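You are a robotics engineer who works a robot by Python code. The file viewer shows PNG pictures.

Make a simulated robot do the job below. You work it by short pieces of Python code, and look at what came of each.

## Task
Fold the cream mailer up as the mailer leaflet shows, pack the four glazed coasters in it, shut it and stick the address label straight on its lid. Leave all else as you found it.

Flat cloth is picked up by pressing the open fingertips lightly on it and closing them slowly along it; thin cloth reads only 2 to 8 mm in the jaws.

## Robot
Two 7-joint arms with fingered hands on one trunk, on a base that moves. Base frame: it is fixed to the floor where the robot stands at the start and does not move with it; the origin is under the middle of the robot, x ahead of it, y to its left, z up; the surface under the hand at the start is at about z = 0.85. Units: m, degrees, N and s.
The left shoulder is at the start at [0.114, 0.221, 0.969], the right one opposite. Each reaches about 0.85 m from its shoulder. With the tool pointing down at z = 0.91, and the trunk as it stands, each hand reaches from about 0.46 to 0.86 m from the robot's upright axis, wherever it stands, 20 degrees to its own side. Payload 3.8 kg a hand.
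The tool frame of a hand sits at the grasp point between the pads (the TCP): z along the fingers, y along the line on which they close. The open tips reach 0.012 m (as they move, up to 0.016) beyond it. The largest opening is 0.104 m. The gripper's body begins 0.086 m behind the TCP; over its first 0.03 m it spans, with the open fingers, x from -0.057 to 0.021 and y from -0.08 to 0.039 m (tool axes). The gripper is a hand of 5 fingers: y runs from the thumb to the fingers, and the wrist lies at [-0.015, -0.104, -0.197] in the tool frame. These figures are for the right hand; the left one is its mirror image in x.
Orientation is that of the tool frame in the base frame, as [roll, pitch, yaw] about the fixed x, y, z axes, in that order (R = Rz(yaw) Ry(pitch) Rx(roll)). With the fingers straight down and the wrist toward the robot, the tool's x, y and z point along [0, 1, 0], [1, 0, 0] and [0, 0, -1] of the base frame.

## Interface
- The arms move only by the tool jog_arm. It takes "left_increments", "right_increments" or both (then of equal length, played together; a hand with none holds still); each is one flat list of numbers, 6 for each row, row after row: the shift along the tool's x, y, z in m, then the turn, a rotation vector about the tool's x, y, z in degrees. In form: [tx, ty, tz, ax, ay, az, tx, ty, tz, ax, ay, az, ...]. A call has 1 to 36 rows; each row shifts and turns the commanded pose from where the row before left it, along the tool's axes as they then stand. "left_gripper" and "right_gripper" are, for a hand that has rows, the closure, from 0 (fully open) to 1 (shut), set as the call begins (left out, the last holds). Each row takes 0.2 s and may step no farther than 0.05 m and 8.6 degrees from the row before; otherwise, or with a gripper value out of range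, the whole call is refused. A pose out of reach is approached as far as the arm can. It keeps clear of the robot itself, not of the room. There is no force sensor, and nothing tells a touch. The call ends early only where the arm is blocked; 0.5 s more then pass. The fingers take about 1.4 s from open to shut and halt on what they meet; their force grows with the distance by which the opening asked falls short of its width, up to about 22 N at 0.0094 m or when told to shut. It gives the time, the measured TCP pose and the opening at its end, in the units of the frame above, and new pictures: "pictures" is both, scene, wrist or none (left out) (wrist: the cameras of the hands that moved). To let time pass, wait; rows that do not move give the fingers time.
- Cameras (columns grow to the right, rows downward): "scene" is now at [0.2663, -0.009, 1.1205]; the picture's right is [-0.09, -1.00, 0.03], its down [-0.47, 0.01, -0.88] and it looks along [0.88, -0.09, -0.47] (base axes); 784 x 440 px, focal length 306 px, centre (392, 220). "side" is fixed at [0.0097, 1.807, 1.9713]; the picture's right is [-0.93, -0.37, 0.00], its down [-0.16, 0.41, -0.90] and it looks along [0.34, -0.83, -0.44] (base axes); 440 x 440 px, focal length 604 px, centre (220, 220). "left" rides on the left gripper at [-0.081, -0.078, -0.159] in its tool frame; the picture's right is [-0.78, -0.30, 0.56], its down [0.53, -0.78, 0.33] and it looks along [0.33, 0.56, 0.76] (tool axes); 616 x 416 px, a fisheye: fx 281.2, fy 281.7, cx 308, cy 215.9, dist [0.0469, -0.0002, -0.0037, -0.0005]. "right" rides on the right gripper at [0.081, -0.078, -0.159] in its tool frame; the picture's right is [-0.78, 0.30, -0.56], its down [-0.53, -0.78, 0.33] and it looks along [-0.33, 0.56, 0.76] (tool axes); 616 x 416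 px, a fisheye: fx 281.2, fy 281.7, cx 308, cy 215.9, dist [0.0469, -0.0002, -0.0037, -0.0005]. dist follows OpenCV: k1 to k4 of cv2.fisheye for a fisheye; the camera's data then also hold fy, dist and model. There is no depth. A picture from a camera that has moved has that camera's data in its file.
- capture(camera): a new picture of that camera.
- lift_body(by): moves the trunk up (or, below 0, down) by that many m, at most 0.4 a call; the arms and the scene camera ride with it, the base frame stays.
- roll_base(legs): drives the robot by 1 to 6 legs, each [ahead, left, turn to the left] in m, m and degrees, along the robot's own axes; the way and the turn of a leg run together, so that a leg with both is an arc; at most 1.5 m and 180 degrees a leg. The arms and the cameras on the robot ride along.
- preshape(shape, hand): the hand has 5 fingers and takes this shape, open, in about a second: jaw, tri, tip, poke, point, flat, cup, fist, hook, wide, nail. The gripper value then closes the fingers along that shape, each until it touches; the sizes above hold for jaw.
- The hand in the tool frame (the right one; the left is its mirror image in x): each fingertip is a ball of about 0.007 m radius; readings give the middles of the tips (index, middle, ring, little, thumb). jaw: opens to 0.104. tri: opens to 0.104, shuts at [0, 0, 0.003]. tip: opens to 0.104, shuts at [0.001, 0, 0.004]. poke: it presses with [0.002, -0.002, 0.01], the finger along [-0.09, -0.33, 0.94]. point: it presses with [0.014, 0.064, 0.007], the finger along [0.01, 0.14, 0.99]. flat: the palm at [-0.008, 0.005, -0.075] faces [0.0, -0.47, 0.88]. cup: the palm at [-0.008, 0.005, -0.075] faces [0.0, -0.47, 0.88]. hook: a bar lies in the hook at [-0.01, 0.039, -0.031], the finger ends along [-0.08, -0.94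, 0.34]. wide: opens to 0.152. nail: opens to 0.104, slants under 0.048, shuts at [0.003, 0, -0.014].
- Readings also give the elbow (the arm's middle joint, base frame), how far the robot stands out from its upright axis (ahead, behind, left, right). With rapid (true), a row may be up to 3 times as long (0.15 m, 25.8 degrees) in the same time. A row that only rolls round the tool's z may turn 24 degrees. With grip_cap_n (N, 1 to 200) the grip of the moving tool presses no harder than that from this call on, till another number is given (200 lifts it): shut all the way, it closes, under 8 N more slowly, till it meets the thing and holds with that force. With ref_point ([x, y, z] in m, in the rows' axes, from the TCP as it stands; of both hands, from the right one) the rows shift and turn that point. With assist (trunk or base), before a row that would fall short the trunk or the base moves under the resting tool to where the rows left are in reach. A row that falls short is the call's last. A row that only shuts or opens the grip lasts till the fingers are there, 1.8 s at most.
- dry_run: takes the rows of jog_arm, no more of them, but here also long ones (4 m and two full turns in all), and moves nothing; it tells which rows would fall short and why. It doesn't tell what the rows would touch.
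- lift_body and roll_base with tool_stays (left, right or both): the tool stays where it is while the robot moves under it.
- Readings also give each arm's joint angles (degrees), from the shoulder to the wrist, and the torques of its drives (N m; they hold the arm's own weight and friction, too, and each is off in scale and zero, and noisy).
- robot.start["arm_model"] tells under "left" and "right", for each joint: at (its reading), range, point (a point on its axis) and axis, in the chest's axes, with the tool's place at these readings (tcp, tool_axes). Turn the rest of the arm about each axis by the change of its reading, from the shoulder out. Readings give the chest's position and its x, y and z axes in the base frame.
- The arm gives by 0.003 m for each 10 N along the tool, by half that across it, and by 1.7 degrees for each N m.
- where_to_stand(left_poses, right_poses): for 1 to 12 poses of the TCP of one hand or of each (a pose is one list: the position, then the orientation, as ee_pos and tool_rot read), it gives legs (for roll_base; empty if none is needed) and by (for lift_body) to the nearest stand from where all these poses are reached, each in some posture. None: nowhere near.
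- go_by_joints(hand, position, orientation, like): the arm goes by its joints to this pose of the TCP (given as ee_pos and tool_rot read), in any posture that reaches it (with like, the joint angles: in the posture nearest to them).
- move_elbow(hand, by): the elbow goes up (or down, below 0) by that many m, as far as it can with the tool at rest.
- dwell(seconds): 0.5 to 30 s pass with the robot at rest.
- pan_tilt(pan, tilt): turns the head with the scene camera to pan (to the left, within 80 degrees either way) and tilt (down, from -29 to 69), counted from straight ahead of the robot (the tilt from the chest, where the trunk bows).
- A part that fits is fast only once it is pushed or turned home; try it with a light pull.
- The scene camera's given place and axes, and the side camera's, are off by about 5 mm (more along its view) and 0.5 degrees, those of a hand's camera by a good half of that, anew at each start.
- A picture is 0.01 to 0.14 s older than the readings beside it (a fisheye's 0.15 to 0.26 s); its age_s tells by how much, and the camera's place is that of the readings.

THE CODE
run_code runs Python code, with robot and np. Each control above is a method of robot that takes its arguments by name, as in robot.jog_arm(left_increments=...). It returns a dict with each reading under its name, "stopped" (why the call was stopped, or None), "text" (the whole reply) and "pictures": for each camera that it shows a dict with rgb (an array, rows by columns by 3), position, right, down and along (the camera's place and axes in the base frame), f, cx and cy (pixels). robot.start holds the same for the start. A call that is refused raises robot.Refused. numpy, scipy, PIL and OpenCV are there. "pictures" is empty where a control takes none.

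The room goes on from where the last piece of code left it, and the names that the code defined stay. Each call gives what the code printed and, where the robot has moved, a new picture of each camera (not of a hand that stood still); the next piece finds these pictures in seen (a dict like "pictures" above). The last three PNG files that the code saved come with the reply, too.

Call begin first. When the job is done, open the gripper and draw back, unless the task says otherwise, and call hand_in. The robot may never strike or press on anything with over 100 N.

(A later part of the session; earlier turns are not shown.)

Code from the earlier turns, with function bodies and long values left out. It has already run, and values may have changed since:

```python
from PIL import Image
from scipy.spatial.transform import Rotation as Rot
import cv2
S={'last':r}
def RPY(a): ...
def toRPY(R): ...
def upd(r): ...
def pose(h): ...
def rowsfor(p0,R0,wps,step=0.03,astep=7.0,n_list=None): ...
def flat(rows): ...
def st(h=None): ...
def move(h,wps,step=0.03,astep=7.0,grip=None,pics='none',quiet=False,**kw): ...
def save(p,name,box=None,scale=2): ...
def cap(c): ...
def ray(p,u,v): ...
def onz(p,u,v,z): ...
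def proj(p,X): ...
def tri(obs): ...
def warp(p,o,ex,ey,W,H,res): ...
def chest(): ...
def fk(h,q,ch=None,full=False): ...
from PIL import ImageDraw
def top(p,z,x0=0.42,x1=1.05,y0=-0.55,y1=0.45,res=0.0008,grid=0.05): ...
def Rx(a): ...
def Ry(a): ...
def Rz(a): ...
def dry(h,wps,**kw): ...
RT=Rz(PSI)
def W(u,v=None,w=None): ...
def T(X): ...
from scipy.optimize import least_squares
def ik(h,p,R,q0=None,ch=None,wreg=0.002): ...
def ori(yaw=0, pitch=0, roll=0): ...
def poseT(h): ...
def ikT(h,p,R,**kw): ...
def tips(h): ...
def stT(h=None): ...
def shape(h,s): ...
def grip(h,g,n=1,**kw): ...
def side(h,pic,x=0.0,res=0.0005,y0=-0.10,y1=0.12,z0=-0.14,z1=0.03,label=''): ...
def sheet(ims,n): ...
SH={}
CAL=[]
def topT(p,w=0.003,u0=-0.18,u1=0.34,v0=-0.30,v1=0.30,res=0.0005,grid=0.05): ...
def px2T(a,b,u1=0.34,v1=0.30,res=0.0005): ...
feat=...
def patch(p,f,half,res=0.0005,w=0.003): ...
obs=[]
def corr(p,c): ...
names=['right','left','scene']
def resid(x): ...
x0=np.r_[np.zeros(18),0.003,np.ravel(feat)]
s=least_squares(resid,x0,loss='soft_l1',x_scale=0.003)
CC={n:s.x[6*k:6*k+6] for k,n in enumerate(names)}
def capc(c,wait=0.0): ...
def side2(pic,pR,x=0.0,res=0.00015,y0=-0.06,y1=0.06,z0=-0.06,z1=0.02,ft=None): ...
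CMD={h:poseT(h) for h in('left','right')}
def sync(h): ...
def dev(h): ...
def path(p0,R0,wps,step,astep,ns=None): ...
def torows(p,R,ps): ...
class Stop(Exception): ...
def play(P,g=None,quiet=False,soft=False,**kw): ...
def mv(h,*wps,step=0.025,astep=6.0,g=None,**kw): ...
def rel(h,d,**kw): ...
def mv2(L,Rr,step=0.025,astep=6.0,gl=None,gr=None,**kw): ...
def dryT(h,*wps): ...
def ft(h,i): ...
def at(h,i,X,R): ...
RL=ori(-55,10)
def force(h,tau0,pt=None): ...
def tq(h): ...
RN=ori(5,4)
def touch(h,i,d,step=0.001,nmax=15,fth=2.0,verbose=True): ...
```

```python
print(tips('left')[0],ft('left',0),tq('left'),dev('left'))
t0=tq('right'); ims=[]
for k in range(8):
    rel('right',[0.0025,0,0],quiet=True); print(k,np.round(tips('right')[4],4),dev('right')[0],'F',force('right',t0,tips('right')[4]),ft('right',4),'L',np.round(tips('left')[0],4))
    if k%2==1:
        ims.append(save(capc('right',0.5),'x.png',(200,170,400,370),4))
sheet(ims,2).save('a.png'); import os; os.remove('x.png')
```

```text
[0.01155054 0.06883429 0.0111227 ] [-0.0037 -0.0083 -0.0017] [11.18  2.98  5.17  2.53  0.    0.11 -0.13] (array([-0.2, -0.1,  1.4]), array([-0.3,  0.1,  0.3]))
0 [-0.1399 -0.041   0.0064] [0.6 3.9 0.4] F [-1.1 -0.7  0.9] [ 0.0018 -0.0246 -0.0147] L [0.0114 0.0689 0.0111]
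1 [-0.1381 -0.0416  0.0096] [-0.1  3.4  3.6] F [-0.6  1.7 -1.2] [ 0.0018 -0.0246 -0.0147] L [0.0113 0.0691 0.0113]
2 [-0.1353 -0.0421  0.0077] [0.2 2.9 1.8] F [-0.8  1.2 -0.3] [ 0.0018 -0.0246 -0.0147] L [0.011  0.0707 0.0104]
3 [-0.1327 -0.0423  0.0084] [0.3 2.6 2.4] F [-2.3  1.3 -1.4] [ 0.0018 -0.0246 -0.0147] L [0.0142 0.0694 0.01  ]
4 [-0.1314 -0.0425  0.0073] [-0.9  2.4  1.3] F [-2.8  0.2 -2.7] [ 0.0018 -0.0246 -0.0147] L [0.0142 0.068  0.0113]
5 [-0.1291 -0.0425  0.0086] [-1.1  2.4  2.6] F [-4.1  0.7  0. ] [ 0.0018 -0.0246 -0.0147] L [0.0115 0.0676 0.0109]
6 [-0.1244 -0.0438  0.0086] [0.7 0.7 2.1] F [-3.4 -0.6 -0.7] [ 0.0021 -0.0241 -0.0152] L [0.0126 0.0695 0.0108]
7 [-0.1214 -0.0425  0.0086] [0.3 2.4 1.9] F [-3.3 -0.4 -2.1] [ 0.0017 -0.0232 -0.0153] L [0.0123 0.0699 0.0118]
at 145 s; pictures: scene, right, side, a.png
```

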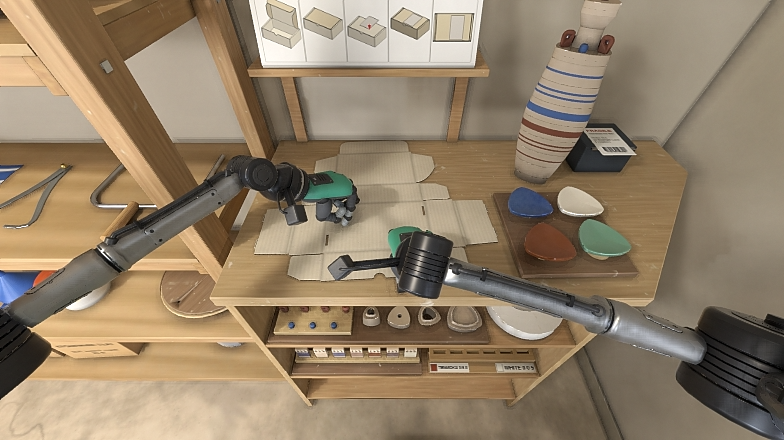

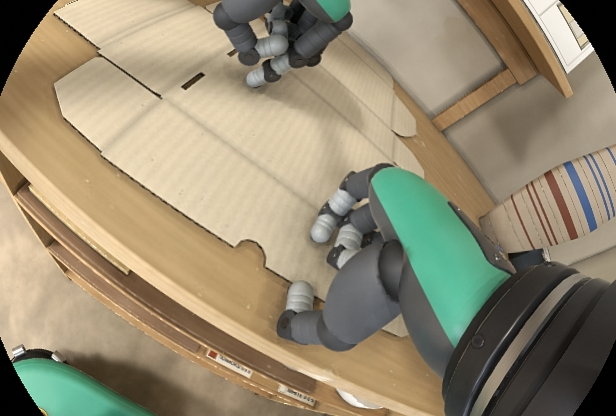

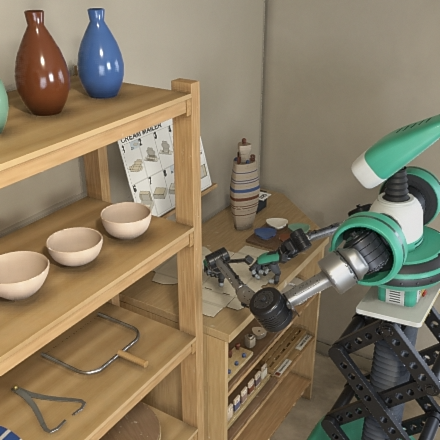

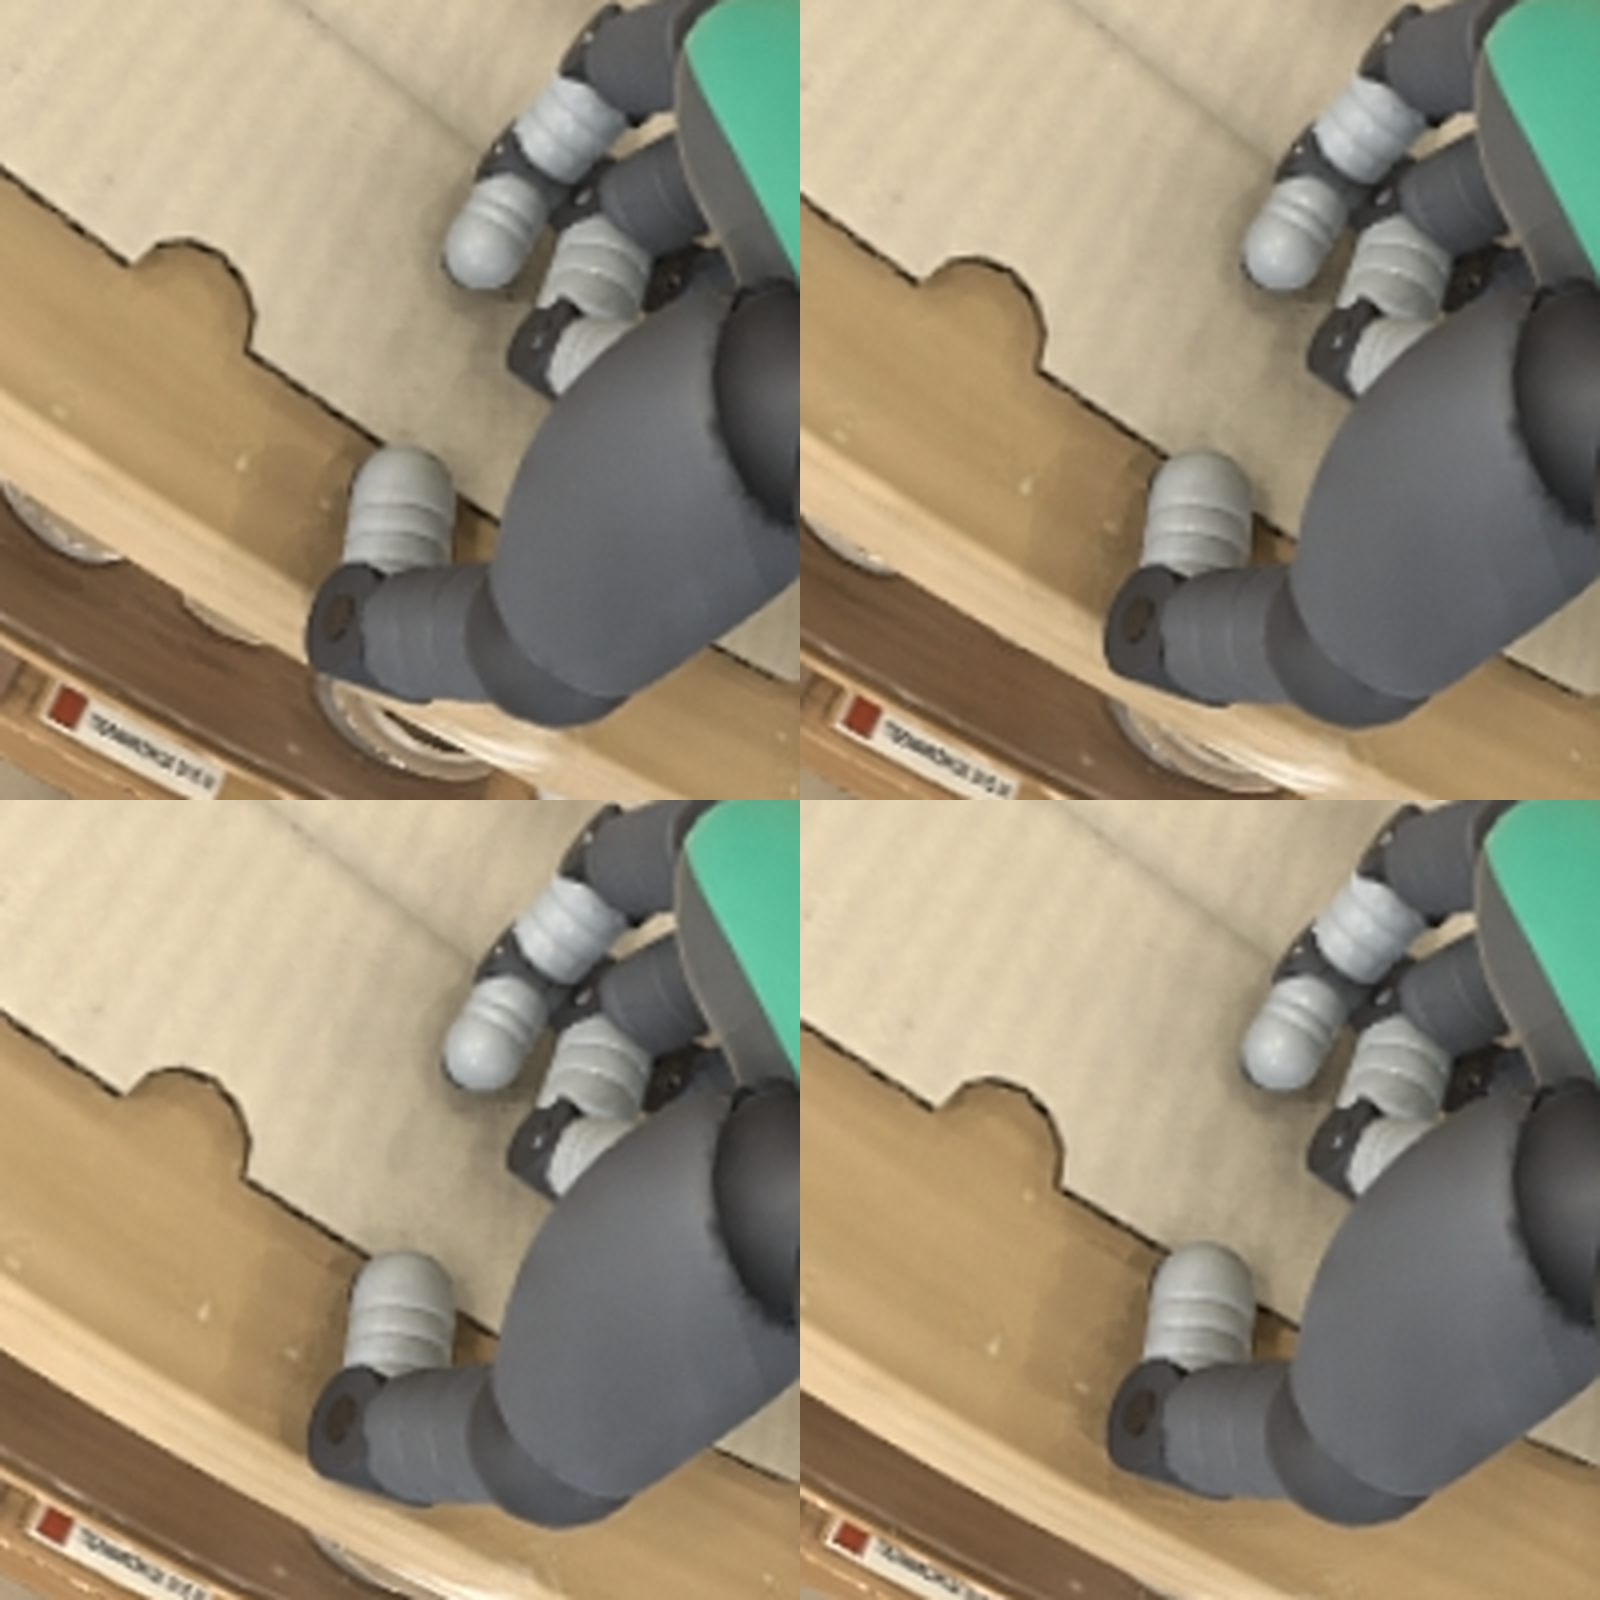

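```python
rel('right',[-0.012,0,0.002]); mv2([(CMD['left'][0]+[0,0,0.06],None)],[(CMD['right'][0]+[0,-0.08,0.10],None)])
def H(R=np.eye(3),t=(0,0,0)):
    M=np.eye(4);M[:3,:3]=R;M[:3,3]=t;return M
BX=dict(u=0.0005,v=0.0,yaw=0.0,F=0,B=0,eFL=0,eFR=0,eBL=0,eBR=0,L=0,R=0,iL=0,iR=0,lid=0,dL=0,dR=0,tuck=0,w=0.0015,rx=0,ry=0)
def hinge(t,yaw,ang): return H(Rz(yaw),t)@H(Ry(-ang))
ear=[(0,0.0025),(0.058,0.0025),(0.0625,0.007),(0.0625,0.046),(0.037,0.060),(0,0.062)]
dust=[(0,0.003),(0.015,0.008),(0.030,0.02),(0.045,0.04),(0.054,0.058),(0.054,0.106),(0,0.122)]
def panels(b):
    M0=H(Rz(b['yaw'])@Ry(b['ry'])@Rx(b['rx']),(b['u'],b['v'],b['w'])); P={}
    P['base']=(M0,[(-.067,-.1085),(.067,-.1085),(.067,.1085),(-.067,.1085)])
    for k,(sx,sy) in enumerate([(1,1),(1,-1),(-1,1),(-1,-1)]): P['slot%d'%k]=(M0,[(sx*.021,sy*.0997),(sx*.049,sy*.0997),(sx*.049,sy*.1042),(sx*.021,sy*.1042)])
    MF=M0@hinge((-.067,0,0),180,b['F']); MB=M0@hinge((.067,0,0),0,b['B'])
    P['F']=(MF,[(0,-.1055),(.063,-.1055),(.063,-.0105),(.0555,-.0075),(.0525,0),(.0555,.0075),(.063,.0105),(.063,.1055),(0,.1055)])
    P['B']=(MB,[(0,-.1055),(.063,-.1055),(.063,.1055),(0,.1055)])
    for nm,M,s in[('eFL',MF,-1),('eFR',MF,1),('eBL',MB,1),('eBR',MB,-1)]:
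        P[nm]=(M@hinge((0,s*.1055,0),90*s,b[nm]),[(x,-s*y) for x,y in ear])
    ML=MB@hinge((.063,0,0),0,b['lid']); P['lid']=(ML,[(0,-.0975),(.1315,-.0975),(.1315,.0975),(0,.0975)])
    for nm,s in[('dL',1),('dR',-1)]: P[nm]=(ML@hinge((0,s*.0975,0),90*s,b[nm]),[(x,-s*y) for x,y in dust])
    P['tuck']=(ML@hinge((.1315,0,0),0,b['tuck']),[(0,-.094),(.04,-.093),(.052,-.088),(.057,-.077),(.057,.077),(.052,.088),(.04,.093),(0,.094)])
    for nm,s in[('L',1),('R',-1)]:
        M=M0@hinge((0,s*.1085,0),90*s,b[nm]); P[nm]=(M,[(0,-.0685),(.0635,-.0685),(.0635,.0685),(0,.0685)])
        M2=M@hinge((.0635,0,0),0,b['i'+nm]/2); P['s'+nm]=(M2,[(0,-.0645),(.006,-.0645),(.006,.0645),(0,.0645)])
        P['i'+nm]=(M2@hinge((.006,0,0),0,b['i'+nm]/2),[(0,-.0645),(.061,-.062),(.061,-.047),(.064,-.045),(.064,-.025),(.061,-.023),(.061,.023),(.064,.025),(.064,.045),(.061,.047),(.061,.062),(0,.0645)])
    return P
def pt(b,nm,x,y,z=0): return (panels(b)[nm][0]@[x,y,z,1])[:3]
def overlay(p,b,box=None,scale=2,only=None,col=(255,0,0)):
    im=Image.fromarray(p['rgb']); box=box or (0,0,im.width,im.height); im=im.crop(box); im=im.resize((int(im.width*scale),int(im.height*scale)),Image.LANCZOS); d=ImageDraw.Draw(im)
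    if b is not None:
      for nm,(M,poly) in panels(b).items():
        if only and nm not in only: continue
        Q=np.array([(M@[x,y,0,1])[:3] for x,y in poly+[poly[0]]])
        Q=np.concatenate([np.linspace(Q[i],Q[i+1],8) for i in range(len(Q)-1)])
        uv=(proj(p,W(Q))+0.5-box[:2])*scale; d.line([tuple(x) for x in uv],fill=col)
    return im
def chamfer(pics,b,keys,only=None,sig=(6,3,1.5),thr=(25,60)):
    b=dict(b); DT=[]
    for p in pics:
        g=cv2.GaussianBlur(cv2.resize(cv2.cvtColor(p['rgb'],cv2.COLOR_RGB2GRAY),None,fx=2,fy=2,interpolation=cv2.INTER_CUBIC),(0,0),1.5)
        DT.append(cv2.distanceTransform(255-cv2.Canny(g,*thr),cv2.DIST_L2,5)/2)
    from scipy.ndimage import map_coordinates
    sc=np.array([0.001 if k in('u','v','w') else 1.0 for k in keys])
    def f(x):
        bb=dict(b,**dict(zip(keys,x*sc))); Qs=[]
        for nm,(M,poly) in panels(bb).items():
            if only and nm not in only: continue
            A=np.array(poly+[poly[0]]); A=np.concatenate([np.linspace(A[i],A[i+1],max(2,int(np.linalg.norm(A[i+1]-A[i])/0.004)),endpoint=False) for i in range(len(A)-1)])
            Qs.append(A@M[:3,:2].T+M[:3,3])
        Q=W(np.concatenate(Qs)); out=[]
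        for p,D in zip(pics,DT):
            uv=proj(p,Q)*2+0.5; out.append(map_coordinates(D,[uv[:,1],uv[:,0]],order=1,mode='constant',cval=20))
        return np.concatenate(out)
    x=np.array([b[k] for k in keys])/sc
    for s_ in sig: x=least_squares(f,x,loss='arctan',f_scale=s_,diff_step=None,jac='3-point',x_scale=1.0).x
    b.update({k:round(float(v),4) for k,v in zip(keys,x*sc)}); print({k:b[k] for k in keys},'inl',round((f(x)<1).mean(),2)); return b
shape('left','jaw')
ps=capc('scene',0.5);pl=capc('left');pr=capc('right')
BX=chamfer([ps,pl,pr],dict(BX,u=0.005,v=0.002,yaw=3.5),['u','v','yaw'])
overlay(pr,BX).save('a.png'); overlay(ps,BX,(220,110,560,320),4).save('b.png')
```

```text
r [-0.1069 -0.0415 -0.0031] dev [2.4 3.1 1.8] [ 0.  -0.1  0. ] w 0.0308 q [ 48  32 -73 117  11 -84  71]
l [0.0201 0.0641 0.0686] dev [ 0.5 -0.1 -0.9] [-0.3  0.2  0.3] w 0.0 q [ 56  41 -54  91  77 -53 -21]
r [-0.109  -0.1231  0.0962] dev [0.3 1.5 1.1] [ 0.  -0.1  0. ] w 0.0309 q [ 52  48 -60 132  28 -88  65]
{'u': 0.0126, 'v': 0.0025, 'yaw': 3.695} inl 0.4
at 150 s; pictures: scene, right, left, side, a.png, b.png
```

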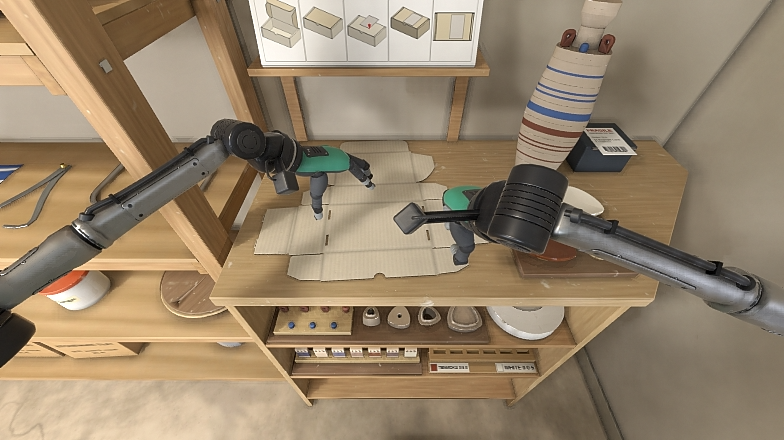

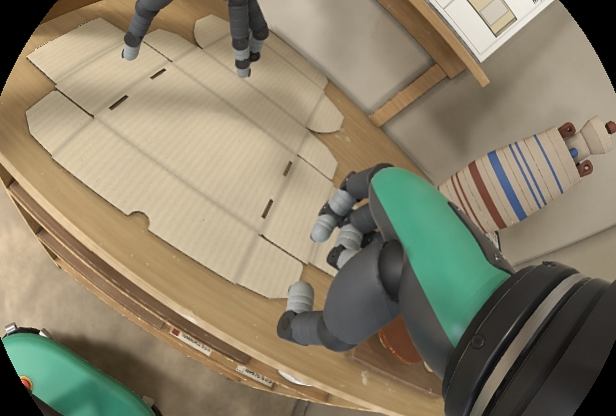

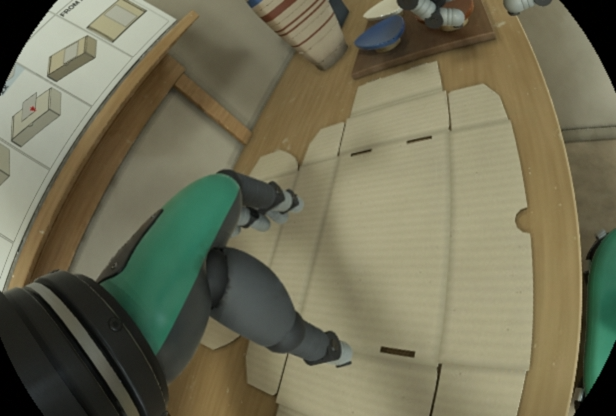

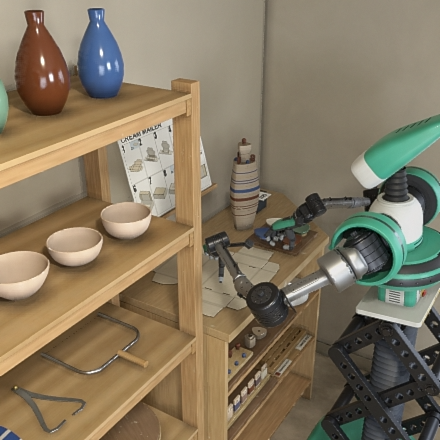

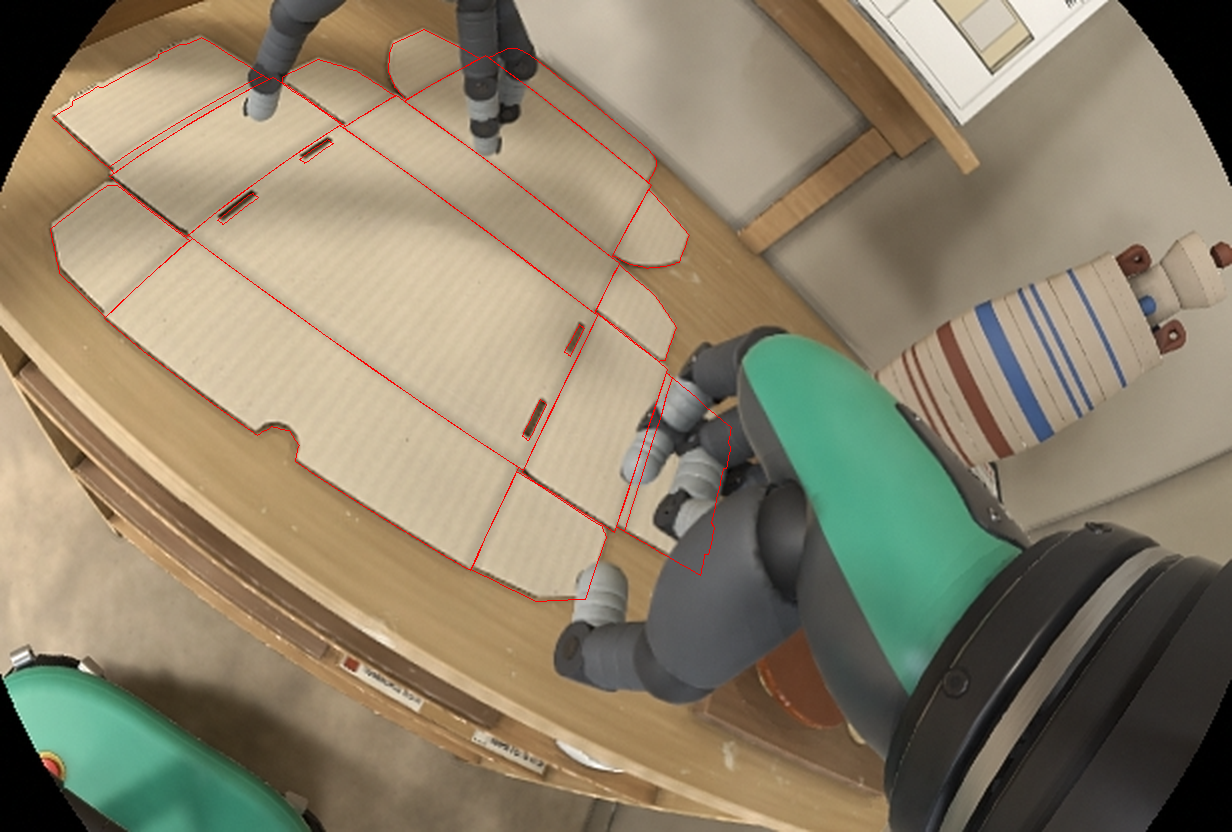

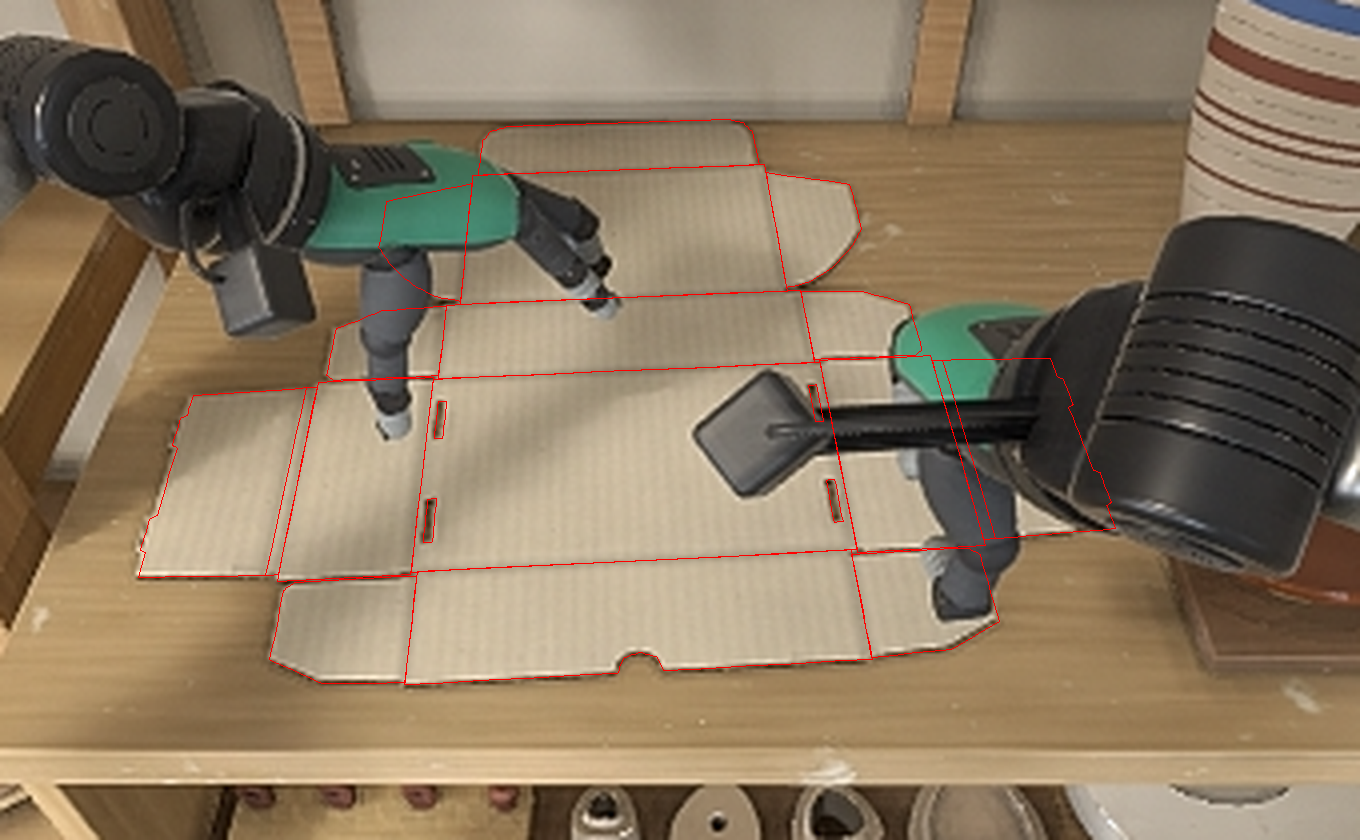

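```python
grip('left',0.25); print(S['left_fingertips'])
RL=ori(-62,0)
mv('left',([0.015,0.045,0.04],RL),([0.015,0.045,0.018],RL))
t0=tq('left')
for k in range(10):
    rel('left',[0,0,-0.001],quiet=True); F=force('left',t0); print(np.round(CMD['left'][0][2],4),dev('left')[0],F,ft('left',0),ft('left',4))
    if F[2]>7: break
```

```text
[[-0.0065, 0.0462, 0.004], [0.0104, 0.0457, 0.0038], [0.0276, 0.0469, -0.0003], [0.0429, 0.0474, -0.0147], [0.0001, -0.0467, 0.0038]]
l [0.013  0.0445 0.0155] dev [-2.  -0.5 -2.5] [-0.1  0.3 -0. ] w 0.0805 q [ 59  33 -59  81  76 -60 -27]
0.017 [-1.6 -0.3 -1.9] [ 0.2 -0.   0.3] [-0.0065  0.0462  0.004 ] [ 0.0001 -0.0467  0.0038]
0.016 [-1.6 -0.4 -0.9] [ 0.6 -0.2 -0.2] [-0.0065  0.0462  0.004 ] [ 0.0001 -0.0467  0.0038]
0.015 [-0.4 -0.7  0.4] [ 0.4 -0.4  0.3] [-0.0065  0.0462  0.004 ] [ 0.0001 -0.0467  0.0038]
0.014 [-0.2 -0.8  1.1] [ 0.3 -0.3  2.2] [-0.0065  0.0462  0.004 ] [ 0.0001 -0.0467  0.0038]
0.013 [-0.4 -1.   2.2] [ 1.9 -0.9  4.3] [-0.0065  0.0462  0.004 ] [ 0.0001 -0.0467  0.0038]
0.012 [-0.3 -0.8  3.1] [ 0.8 -1.3  5.3] [-0.0073  0.0417  0.0037] [ 0.0005 -0.0437  0.004 ]
0.011 [-0.  -1.2  3.9] [ 1.1 -2.   4.7] [-0.0055  0.0441  0.0044] [ 0.0003 -0.0445  0.003 ]
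0.01 [ 0.  -1.5  3.6] [ 0.8 -1.   7.1] [-0.006   0.044   0.0038] [-0.0003 -0.0451  0.0036]
at 158 s; pictures: scene, left, side
```

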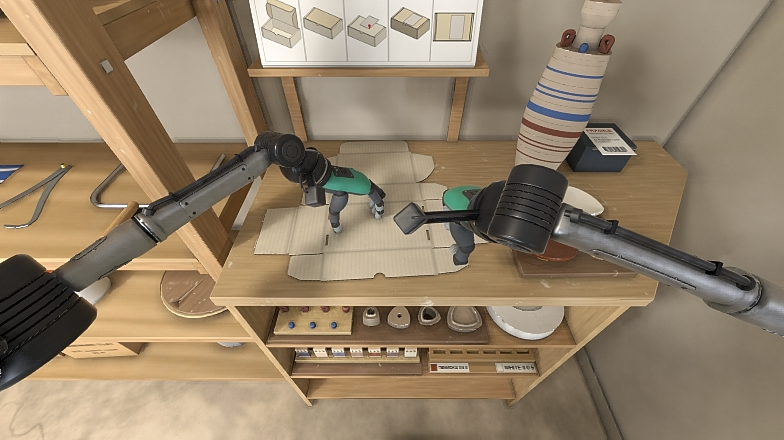

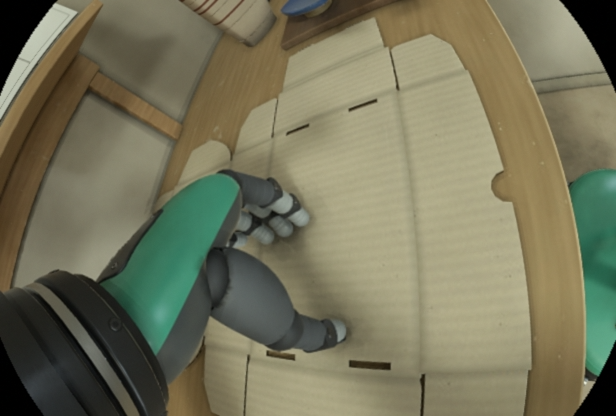

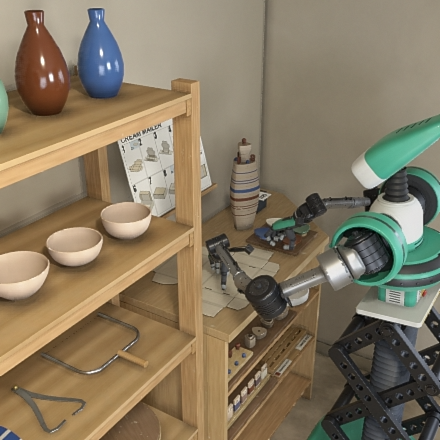

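```python
def drag(h,b,u,v,yaw,step=0.008,astep=2.0):
    p,R=CMD[h]; dR=Rz(yaw-b['yaw']); p1=np.array([u,v,0])+dR@(p-[b['u'],b['v'],0])
    mv(h,(p1,dR@R),step=step,astep=astep); return dict(b,u=u,v=v,yaw=yaw)
BX=drag('left',BX,0.0,0.0,0.0)
ps=capc('scene',0.5);pl=capc('left');pr=capc('right')
BX=chamfer([ps,pl,pr],BX,['u','v','yaw']); print(S['left_fingertips'],force('left',t0))
overlay(pr,BX).save('a.png')
```

```text
l [0.0067 0.0425 0.0152] dev [1.6 0.2 5.2] [-0.6 -0.2  0.5] w 0.0781 q [ 58  33 -59  81  77 -60 -31]
{'u': 0.0132, 'v': 0.0024, 'yaw': 3.8565} inl 0.4
[[-0.006, 0.044, 0.0038], [0.011, 0.0461, 0.0029], [0.0276, 0.0469, -0.0003], [0.0433, 0.0482, -0.0143], [0.0033, -0.0452, 0.0029]] [ 4.4 -0.3  8.6]
at 160 s; pictures: scene, left, side, a.png
```

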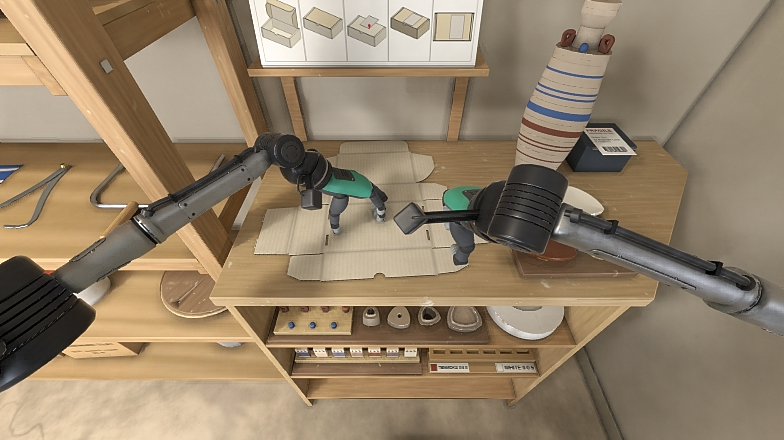

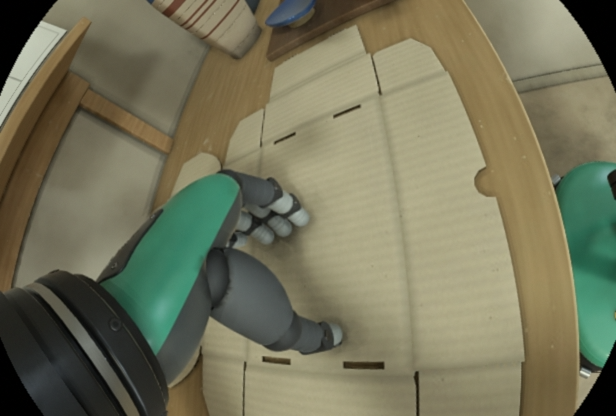

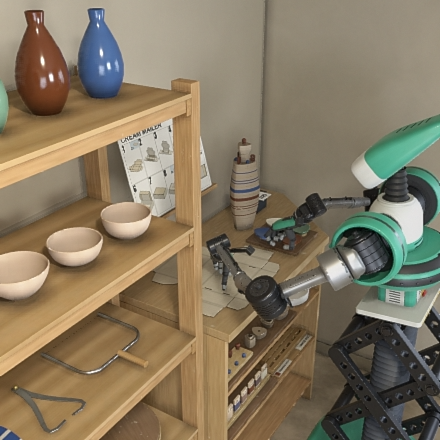

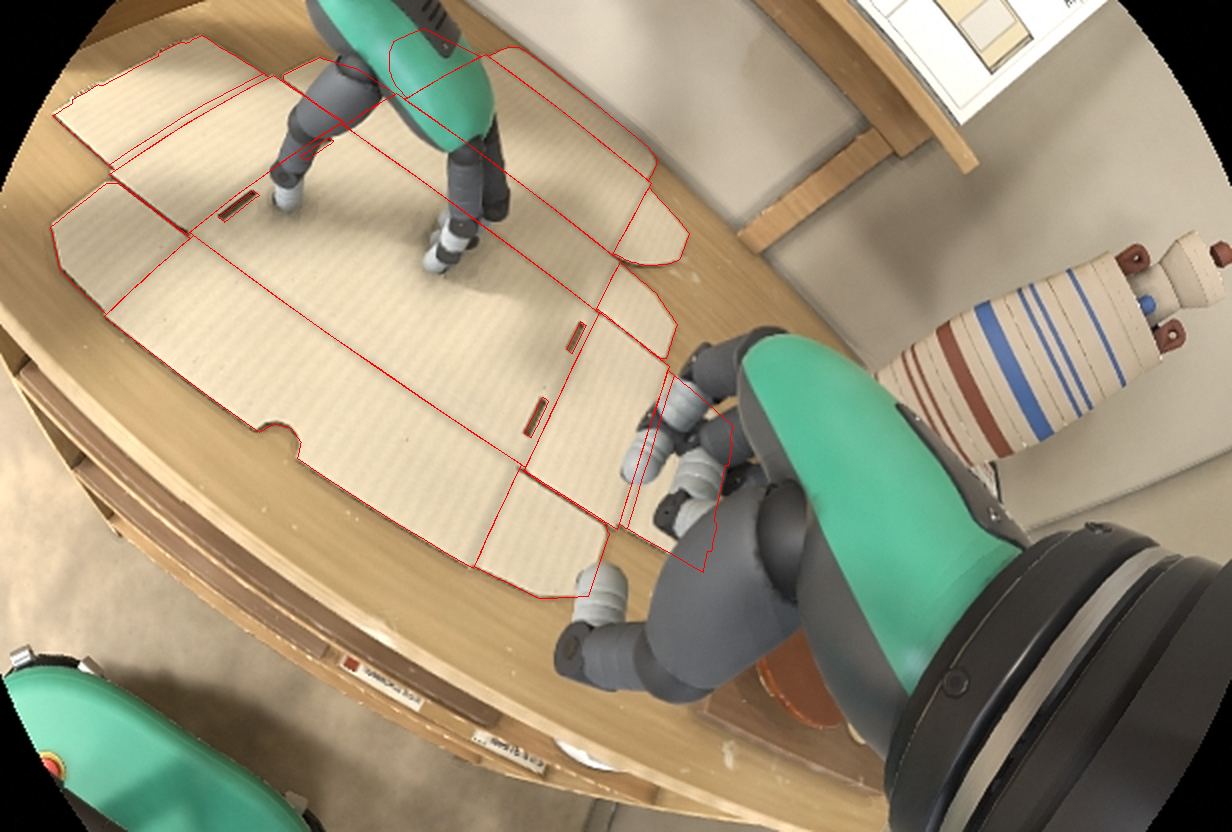

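```python
E=pt(BX,'F',0.063,0.045); print(E)
RN=ori(8,3)
mv('right',at('right',4,[E[0]-0.012,E[1],0.06],RN),at('right',4,[E[0]-0.012,E[1],0.014],RN))
t0=tq('right')
mv('right',at('right',4,[E[0]-0.012,E[1],0.0065],RN),step=0.002); print(force('right',t0))
ims=[]
def crop(p,box,scale):
    im=Image.fromarray(p['rgb']).crop(box); return im.resize((int(im.width*scale),int(im.height*scale)),Image.LANCZOS)
for k in range(8):
    rel('right',[0.002,0,0],quiet=True); print(k,np.round(tips('right')[4],4),dev('right')[0],'F',force('right',t0,tips('right')[4]),ft('right',4))
    if k%2==1: ims.append(crop(capc('right',0.5),(200,170,400,370),4))
sheet(ims,2).save('a.png')
```

```text
[-0.11347903 -0.05124162  0.0015    ]
r [-0.1    -0.048   0.0018] dev [1.8 2.2 1.7] [-0.2 -0.2 -0.3] w 0.0309 q [ 50  33 -72 116  15 -81  68]
r [-0.1006 -0.048  -0.0053] dev [1.1 2.2 2.1] [-0.  -0.5 -0.4] w 0.0315 q [ 49  33 -73 116  14 -80  68]
[0.  0.1 4.5]
0 [-0.123  -0.05    0.0077] [0.6 1.1 1.4] F [0.5 0.5 3.7] [ 0.0022 -0.0229 -0.0151]
1 [-0.1214 -0.0491  0.008 ] [0.2 2.1 1.7] F [-1.2  0.5  4. ] [ 0.0022 -0.0229 -0.0151]
2 [-0.1203 -0.0499  0.0084] [-0.5  2.3  2.5] F [-1.   0.6  3.4] [ 0.0011 -0.0232 -0.0148]
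3 [-0.1194 -0.0497  0.0111] [-0.7  2.4  5.1] F [-3.7 -0.3  4.8] [ 0.0013 -0.0241 -0.0149]
4 [-0.1211 -0.049   0.0084] [-3.   2.9  2.2] F [-5.2 -0.9  4.6] [ 0.0017 -0.0255 -0.0151]
5 [-0.1182 -0.0498  0.0074] [-2.3  1.4  2.4] F [-5.5 -0.8  4.3] [ 0.0024 -0.0253 -0.0139]
6 [-0.1149 -0.0509  0.0088] [-0.7  2.1  2.6] F [-4.4 -0.7  4.2] [ 0.0006 -0.0258 -0.0152]
7 [-0.1122 -0.0496  0.0087] [-1.7  2.9  2.3] F [-5.2 -2.3  3.7] [ 0.0009 -0.024  -0.0153]
at 169 s; pictures: scene, right, side, a.png
```

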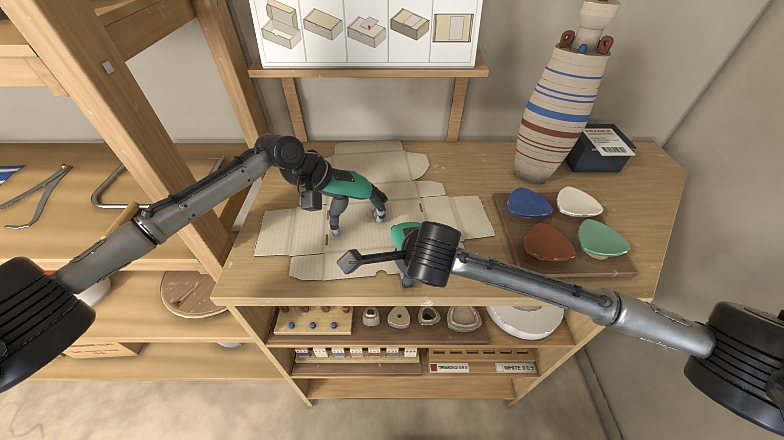

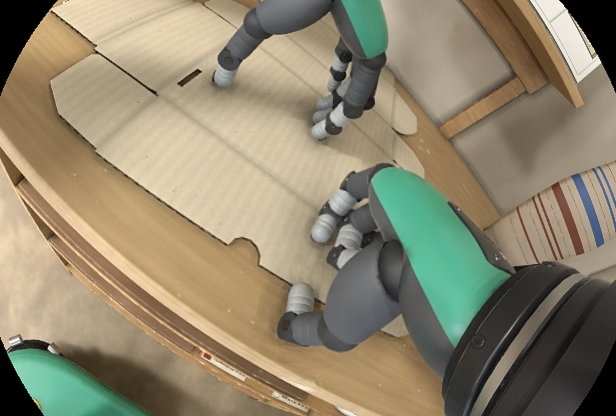

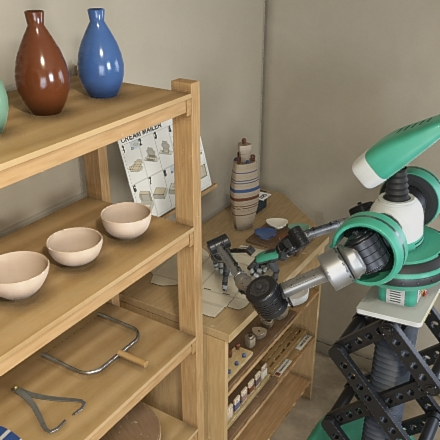

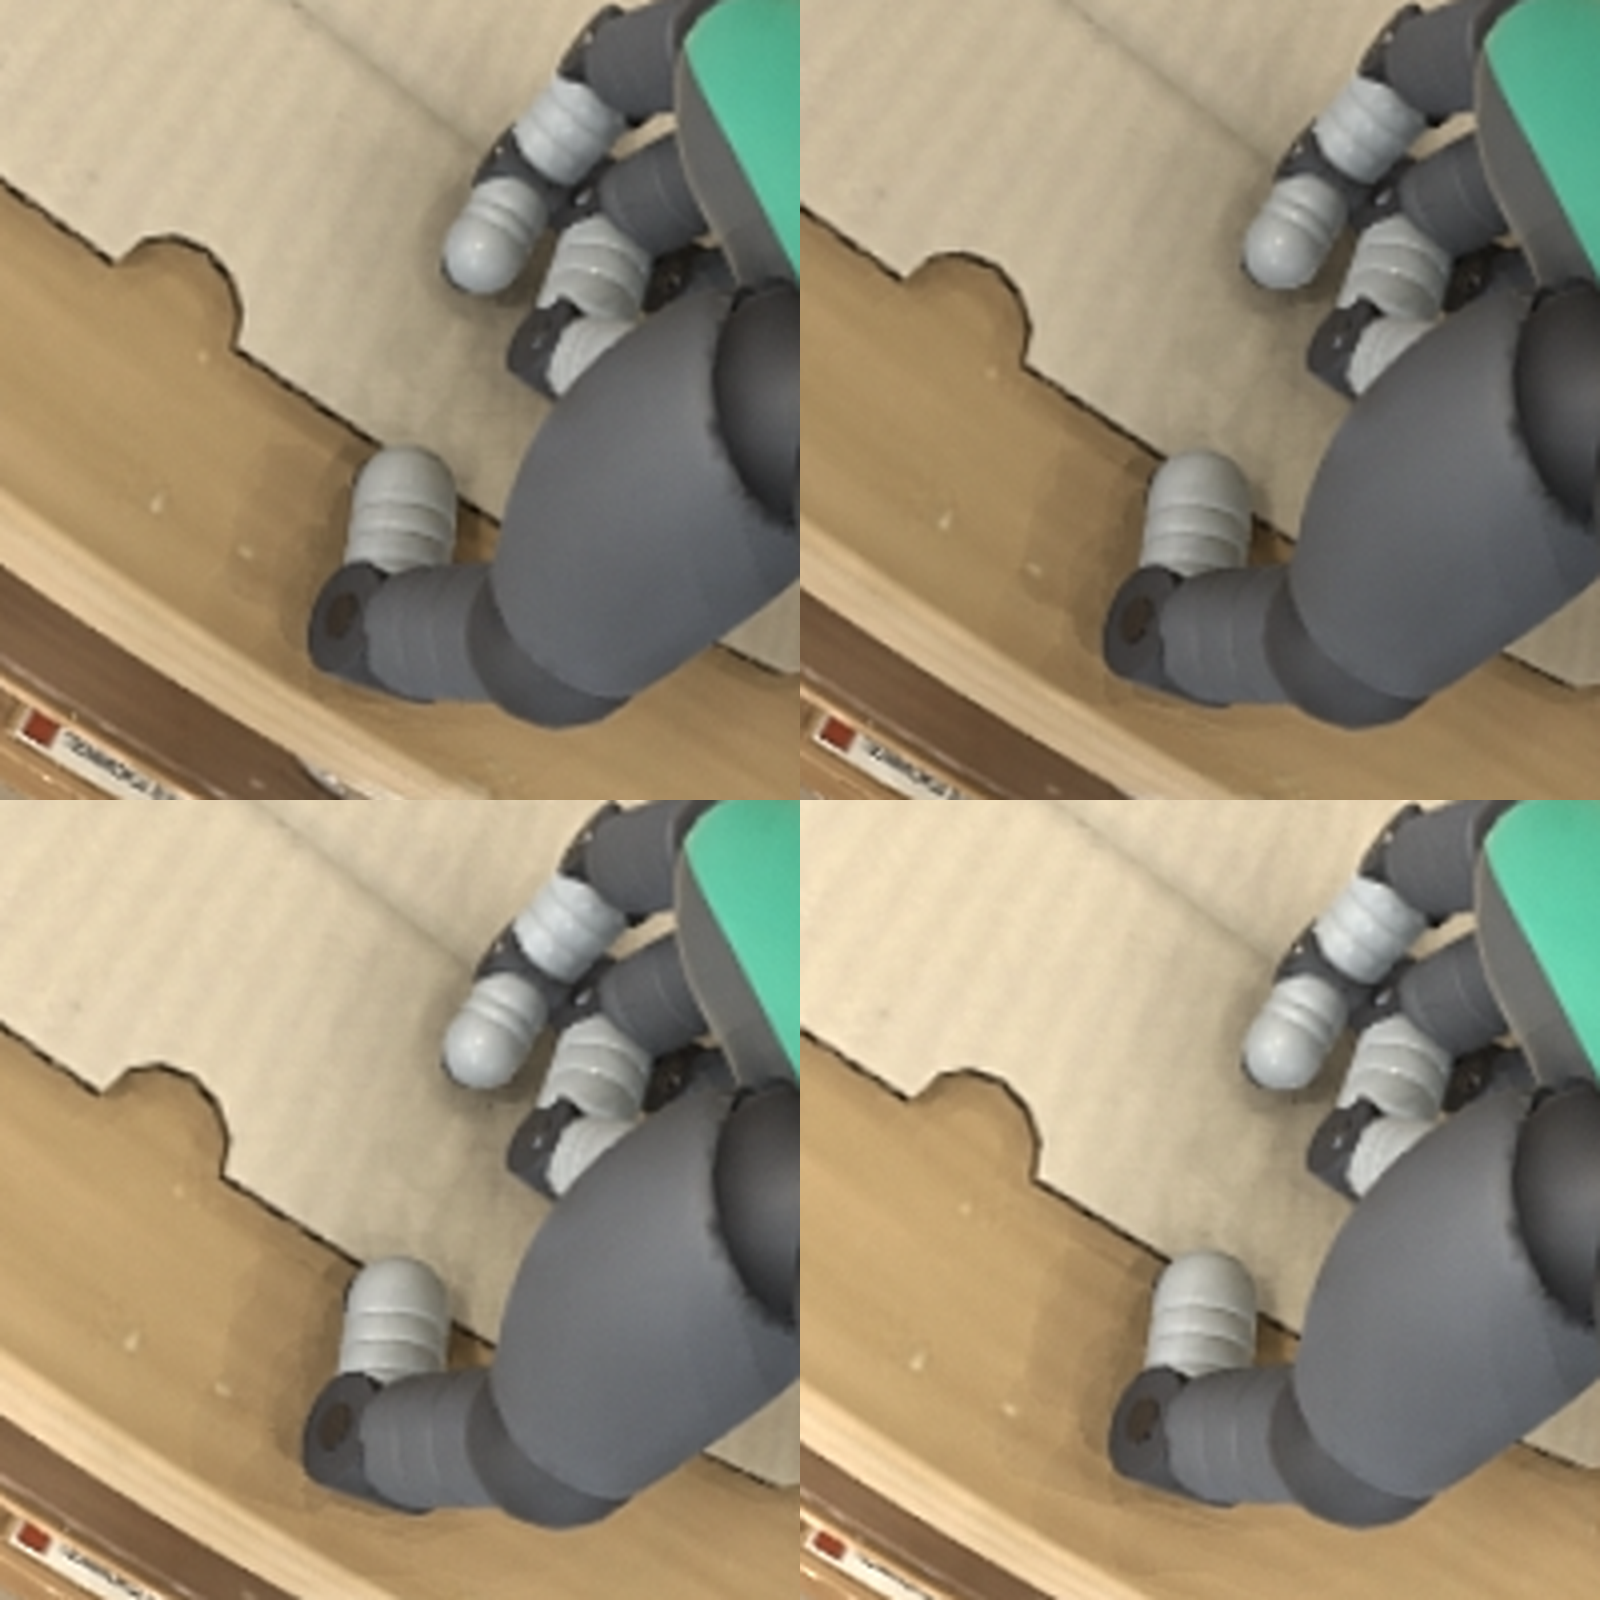

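```python
ims=[]
for k in range(6):
    rel('right',[0.0003+0.0002*k,0,0.0025],quiet=True); print(k,np.round(tips('right')[4],4),dev('right')[0],'F',force('right',t0,tips('right')[4]),ft('right',4))
    ims.append(crop(capc('right',0.5),(140,140,380,380),2.4))
sheet(ims,3).save('a.png')
```

```text
0 [-0.1122 -0.0498  0.0092] [-2.   2.7  0.2] F [-3.2 -1.1 -1.9] [ 0.0009 -0.024  -0.0153]
1 [-0.1101 -0.0483  0.011 ] [-2.7  1.9 -0. ] F [-2.6 -0.4 -2.2] [ 0.0028 -0.0215 -0.0146]
2 [-0.1073 -0.0486  0.014 ] [-0.3  2.1  0.3] F [ 0.4  0.4 -0.9] [ 0.0024 -0.0218 -0.0149]
3 [-0.108  -0.0493  0.0174] [-0.6  2.3  0.9] F [ 1.   0.8 -1.8] [ 0.0017 -0.0232 -0.0153]
4 [-0.107  -0.0488  0.0204] [-0.7  2.8  1.4] F [ 0.1  0.6 -0.3] [ 0.0017 -0.0232 -0.0153]
5 [-0.1045 -0.05    0.023 ] [0.5 1.6 1.5] F [ 0.5  0.6 -0.7] [ 0.0017 -0.0232 -0.0153]
at 175 s; pictures: scene, right, side, a.png
```

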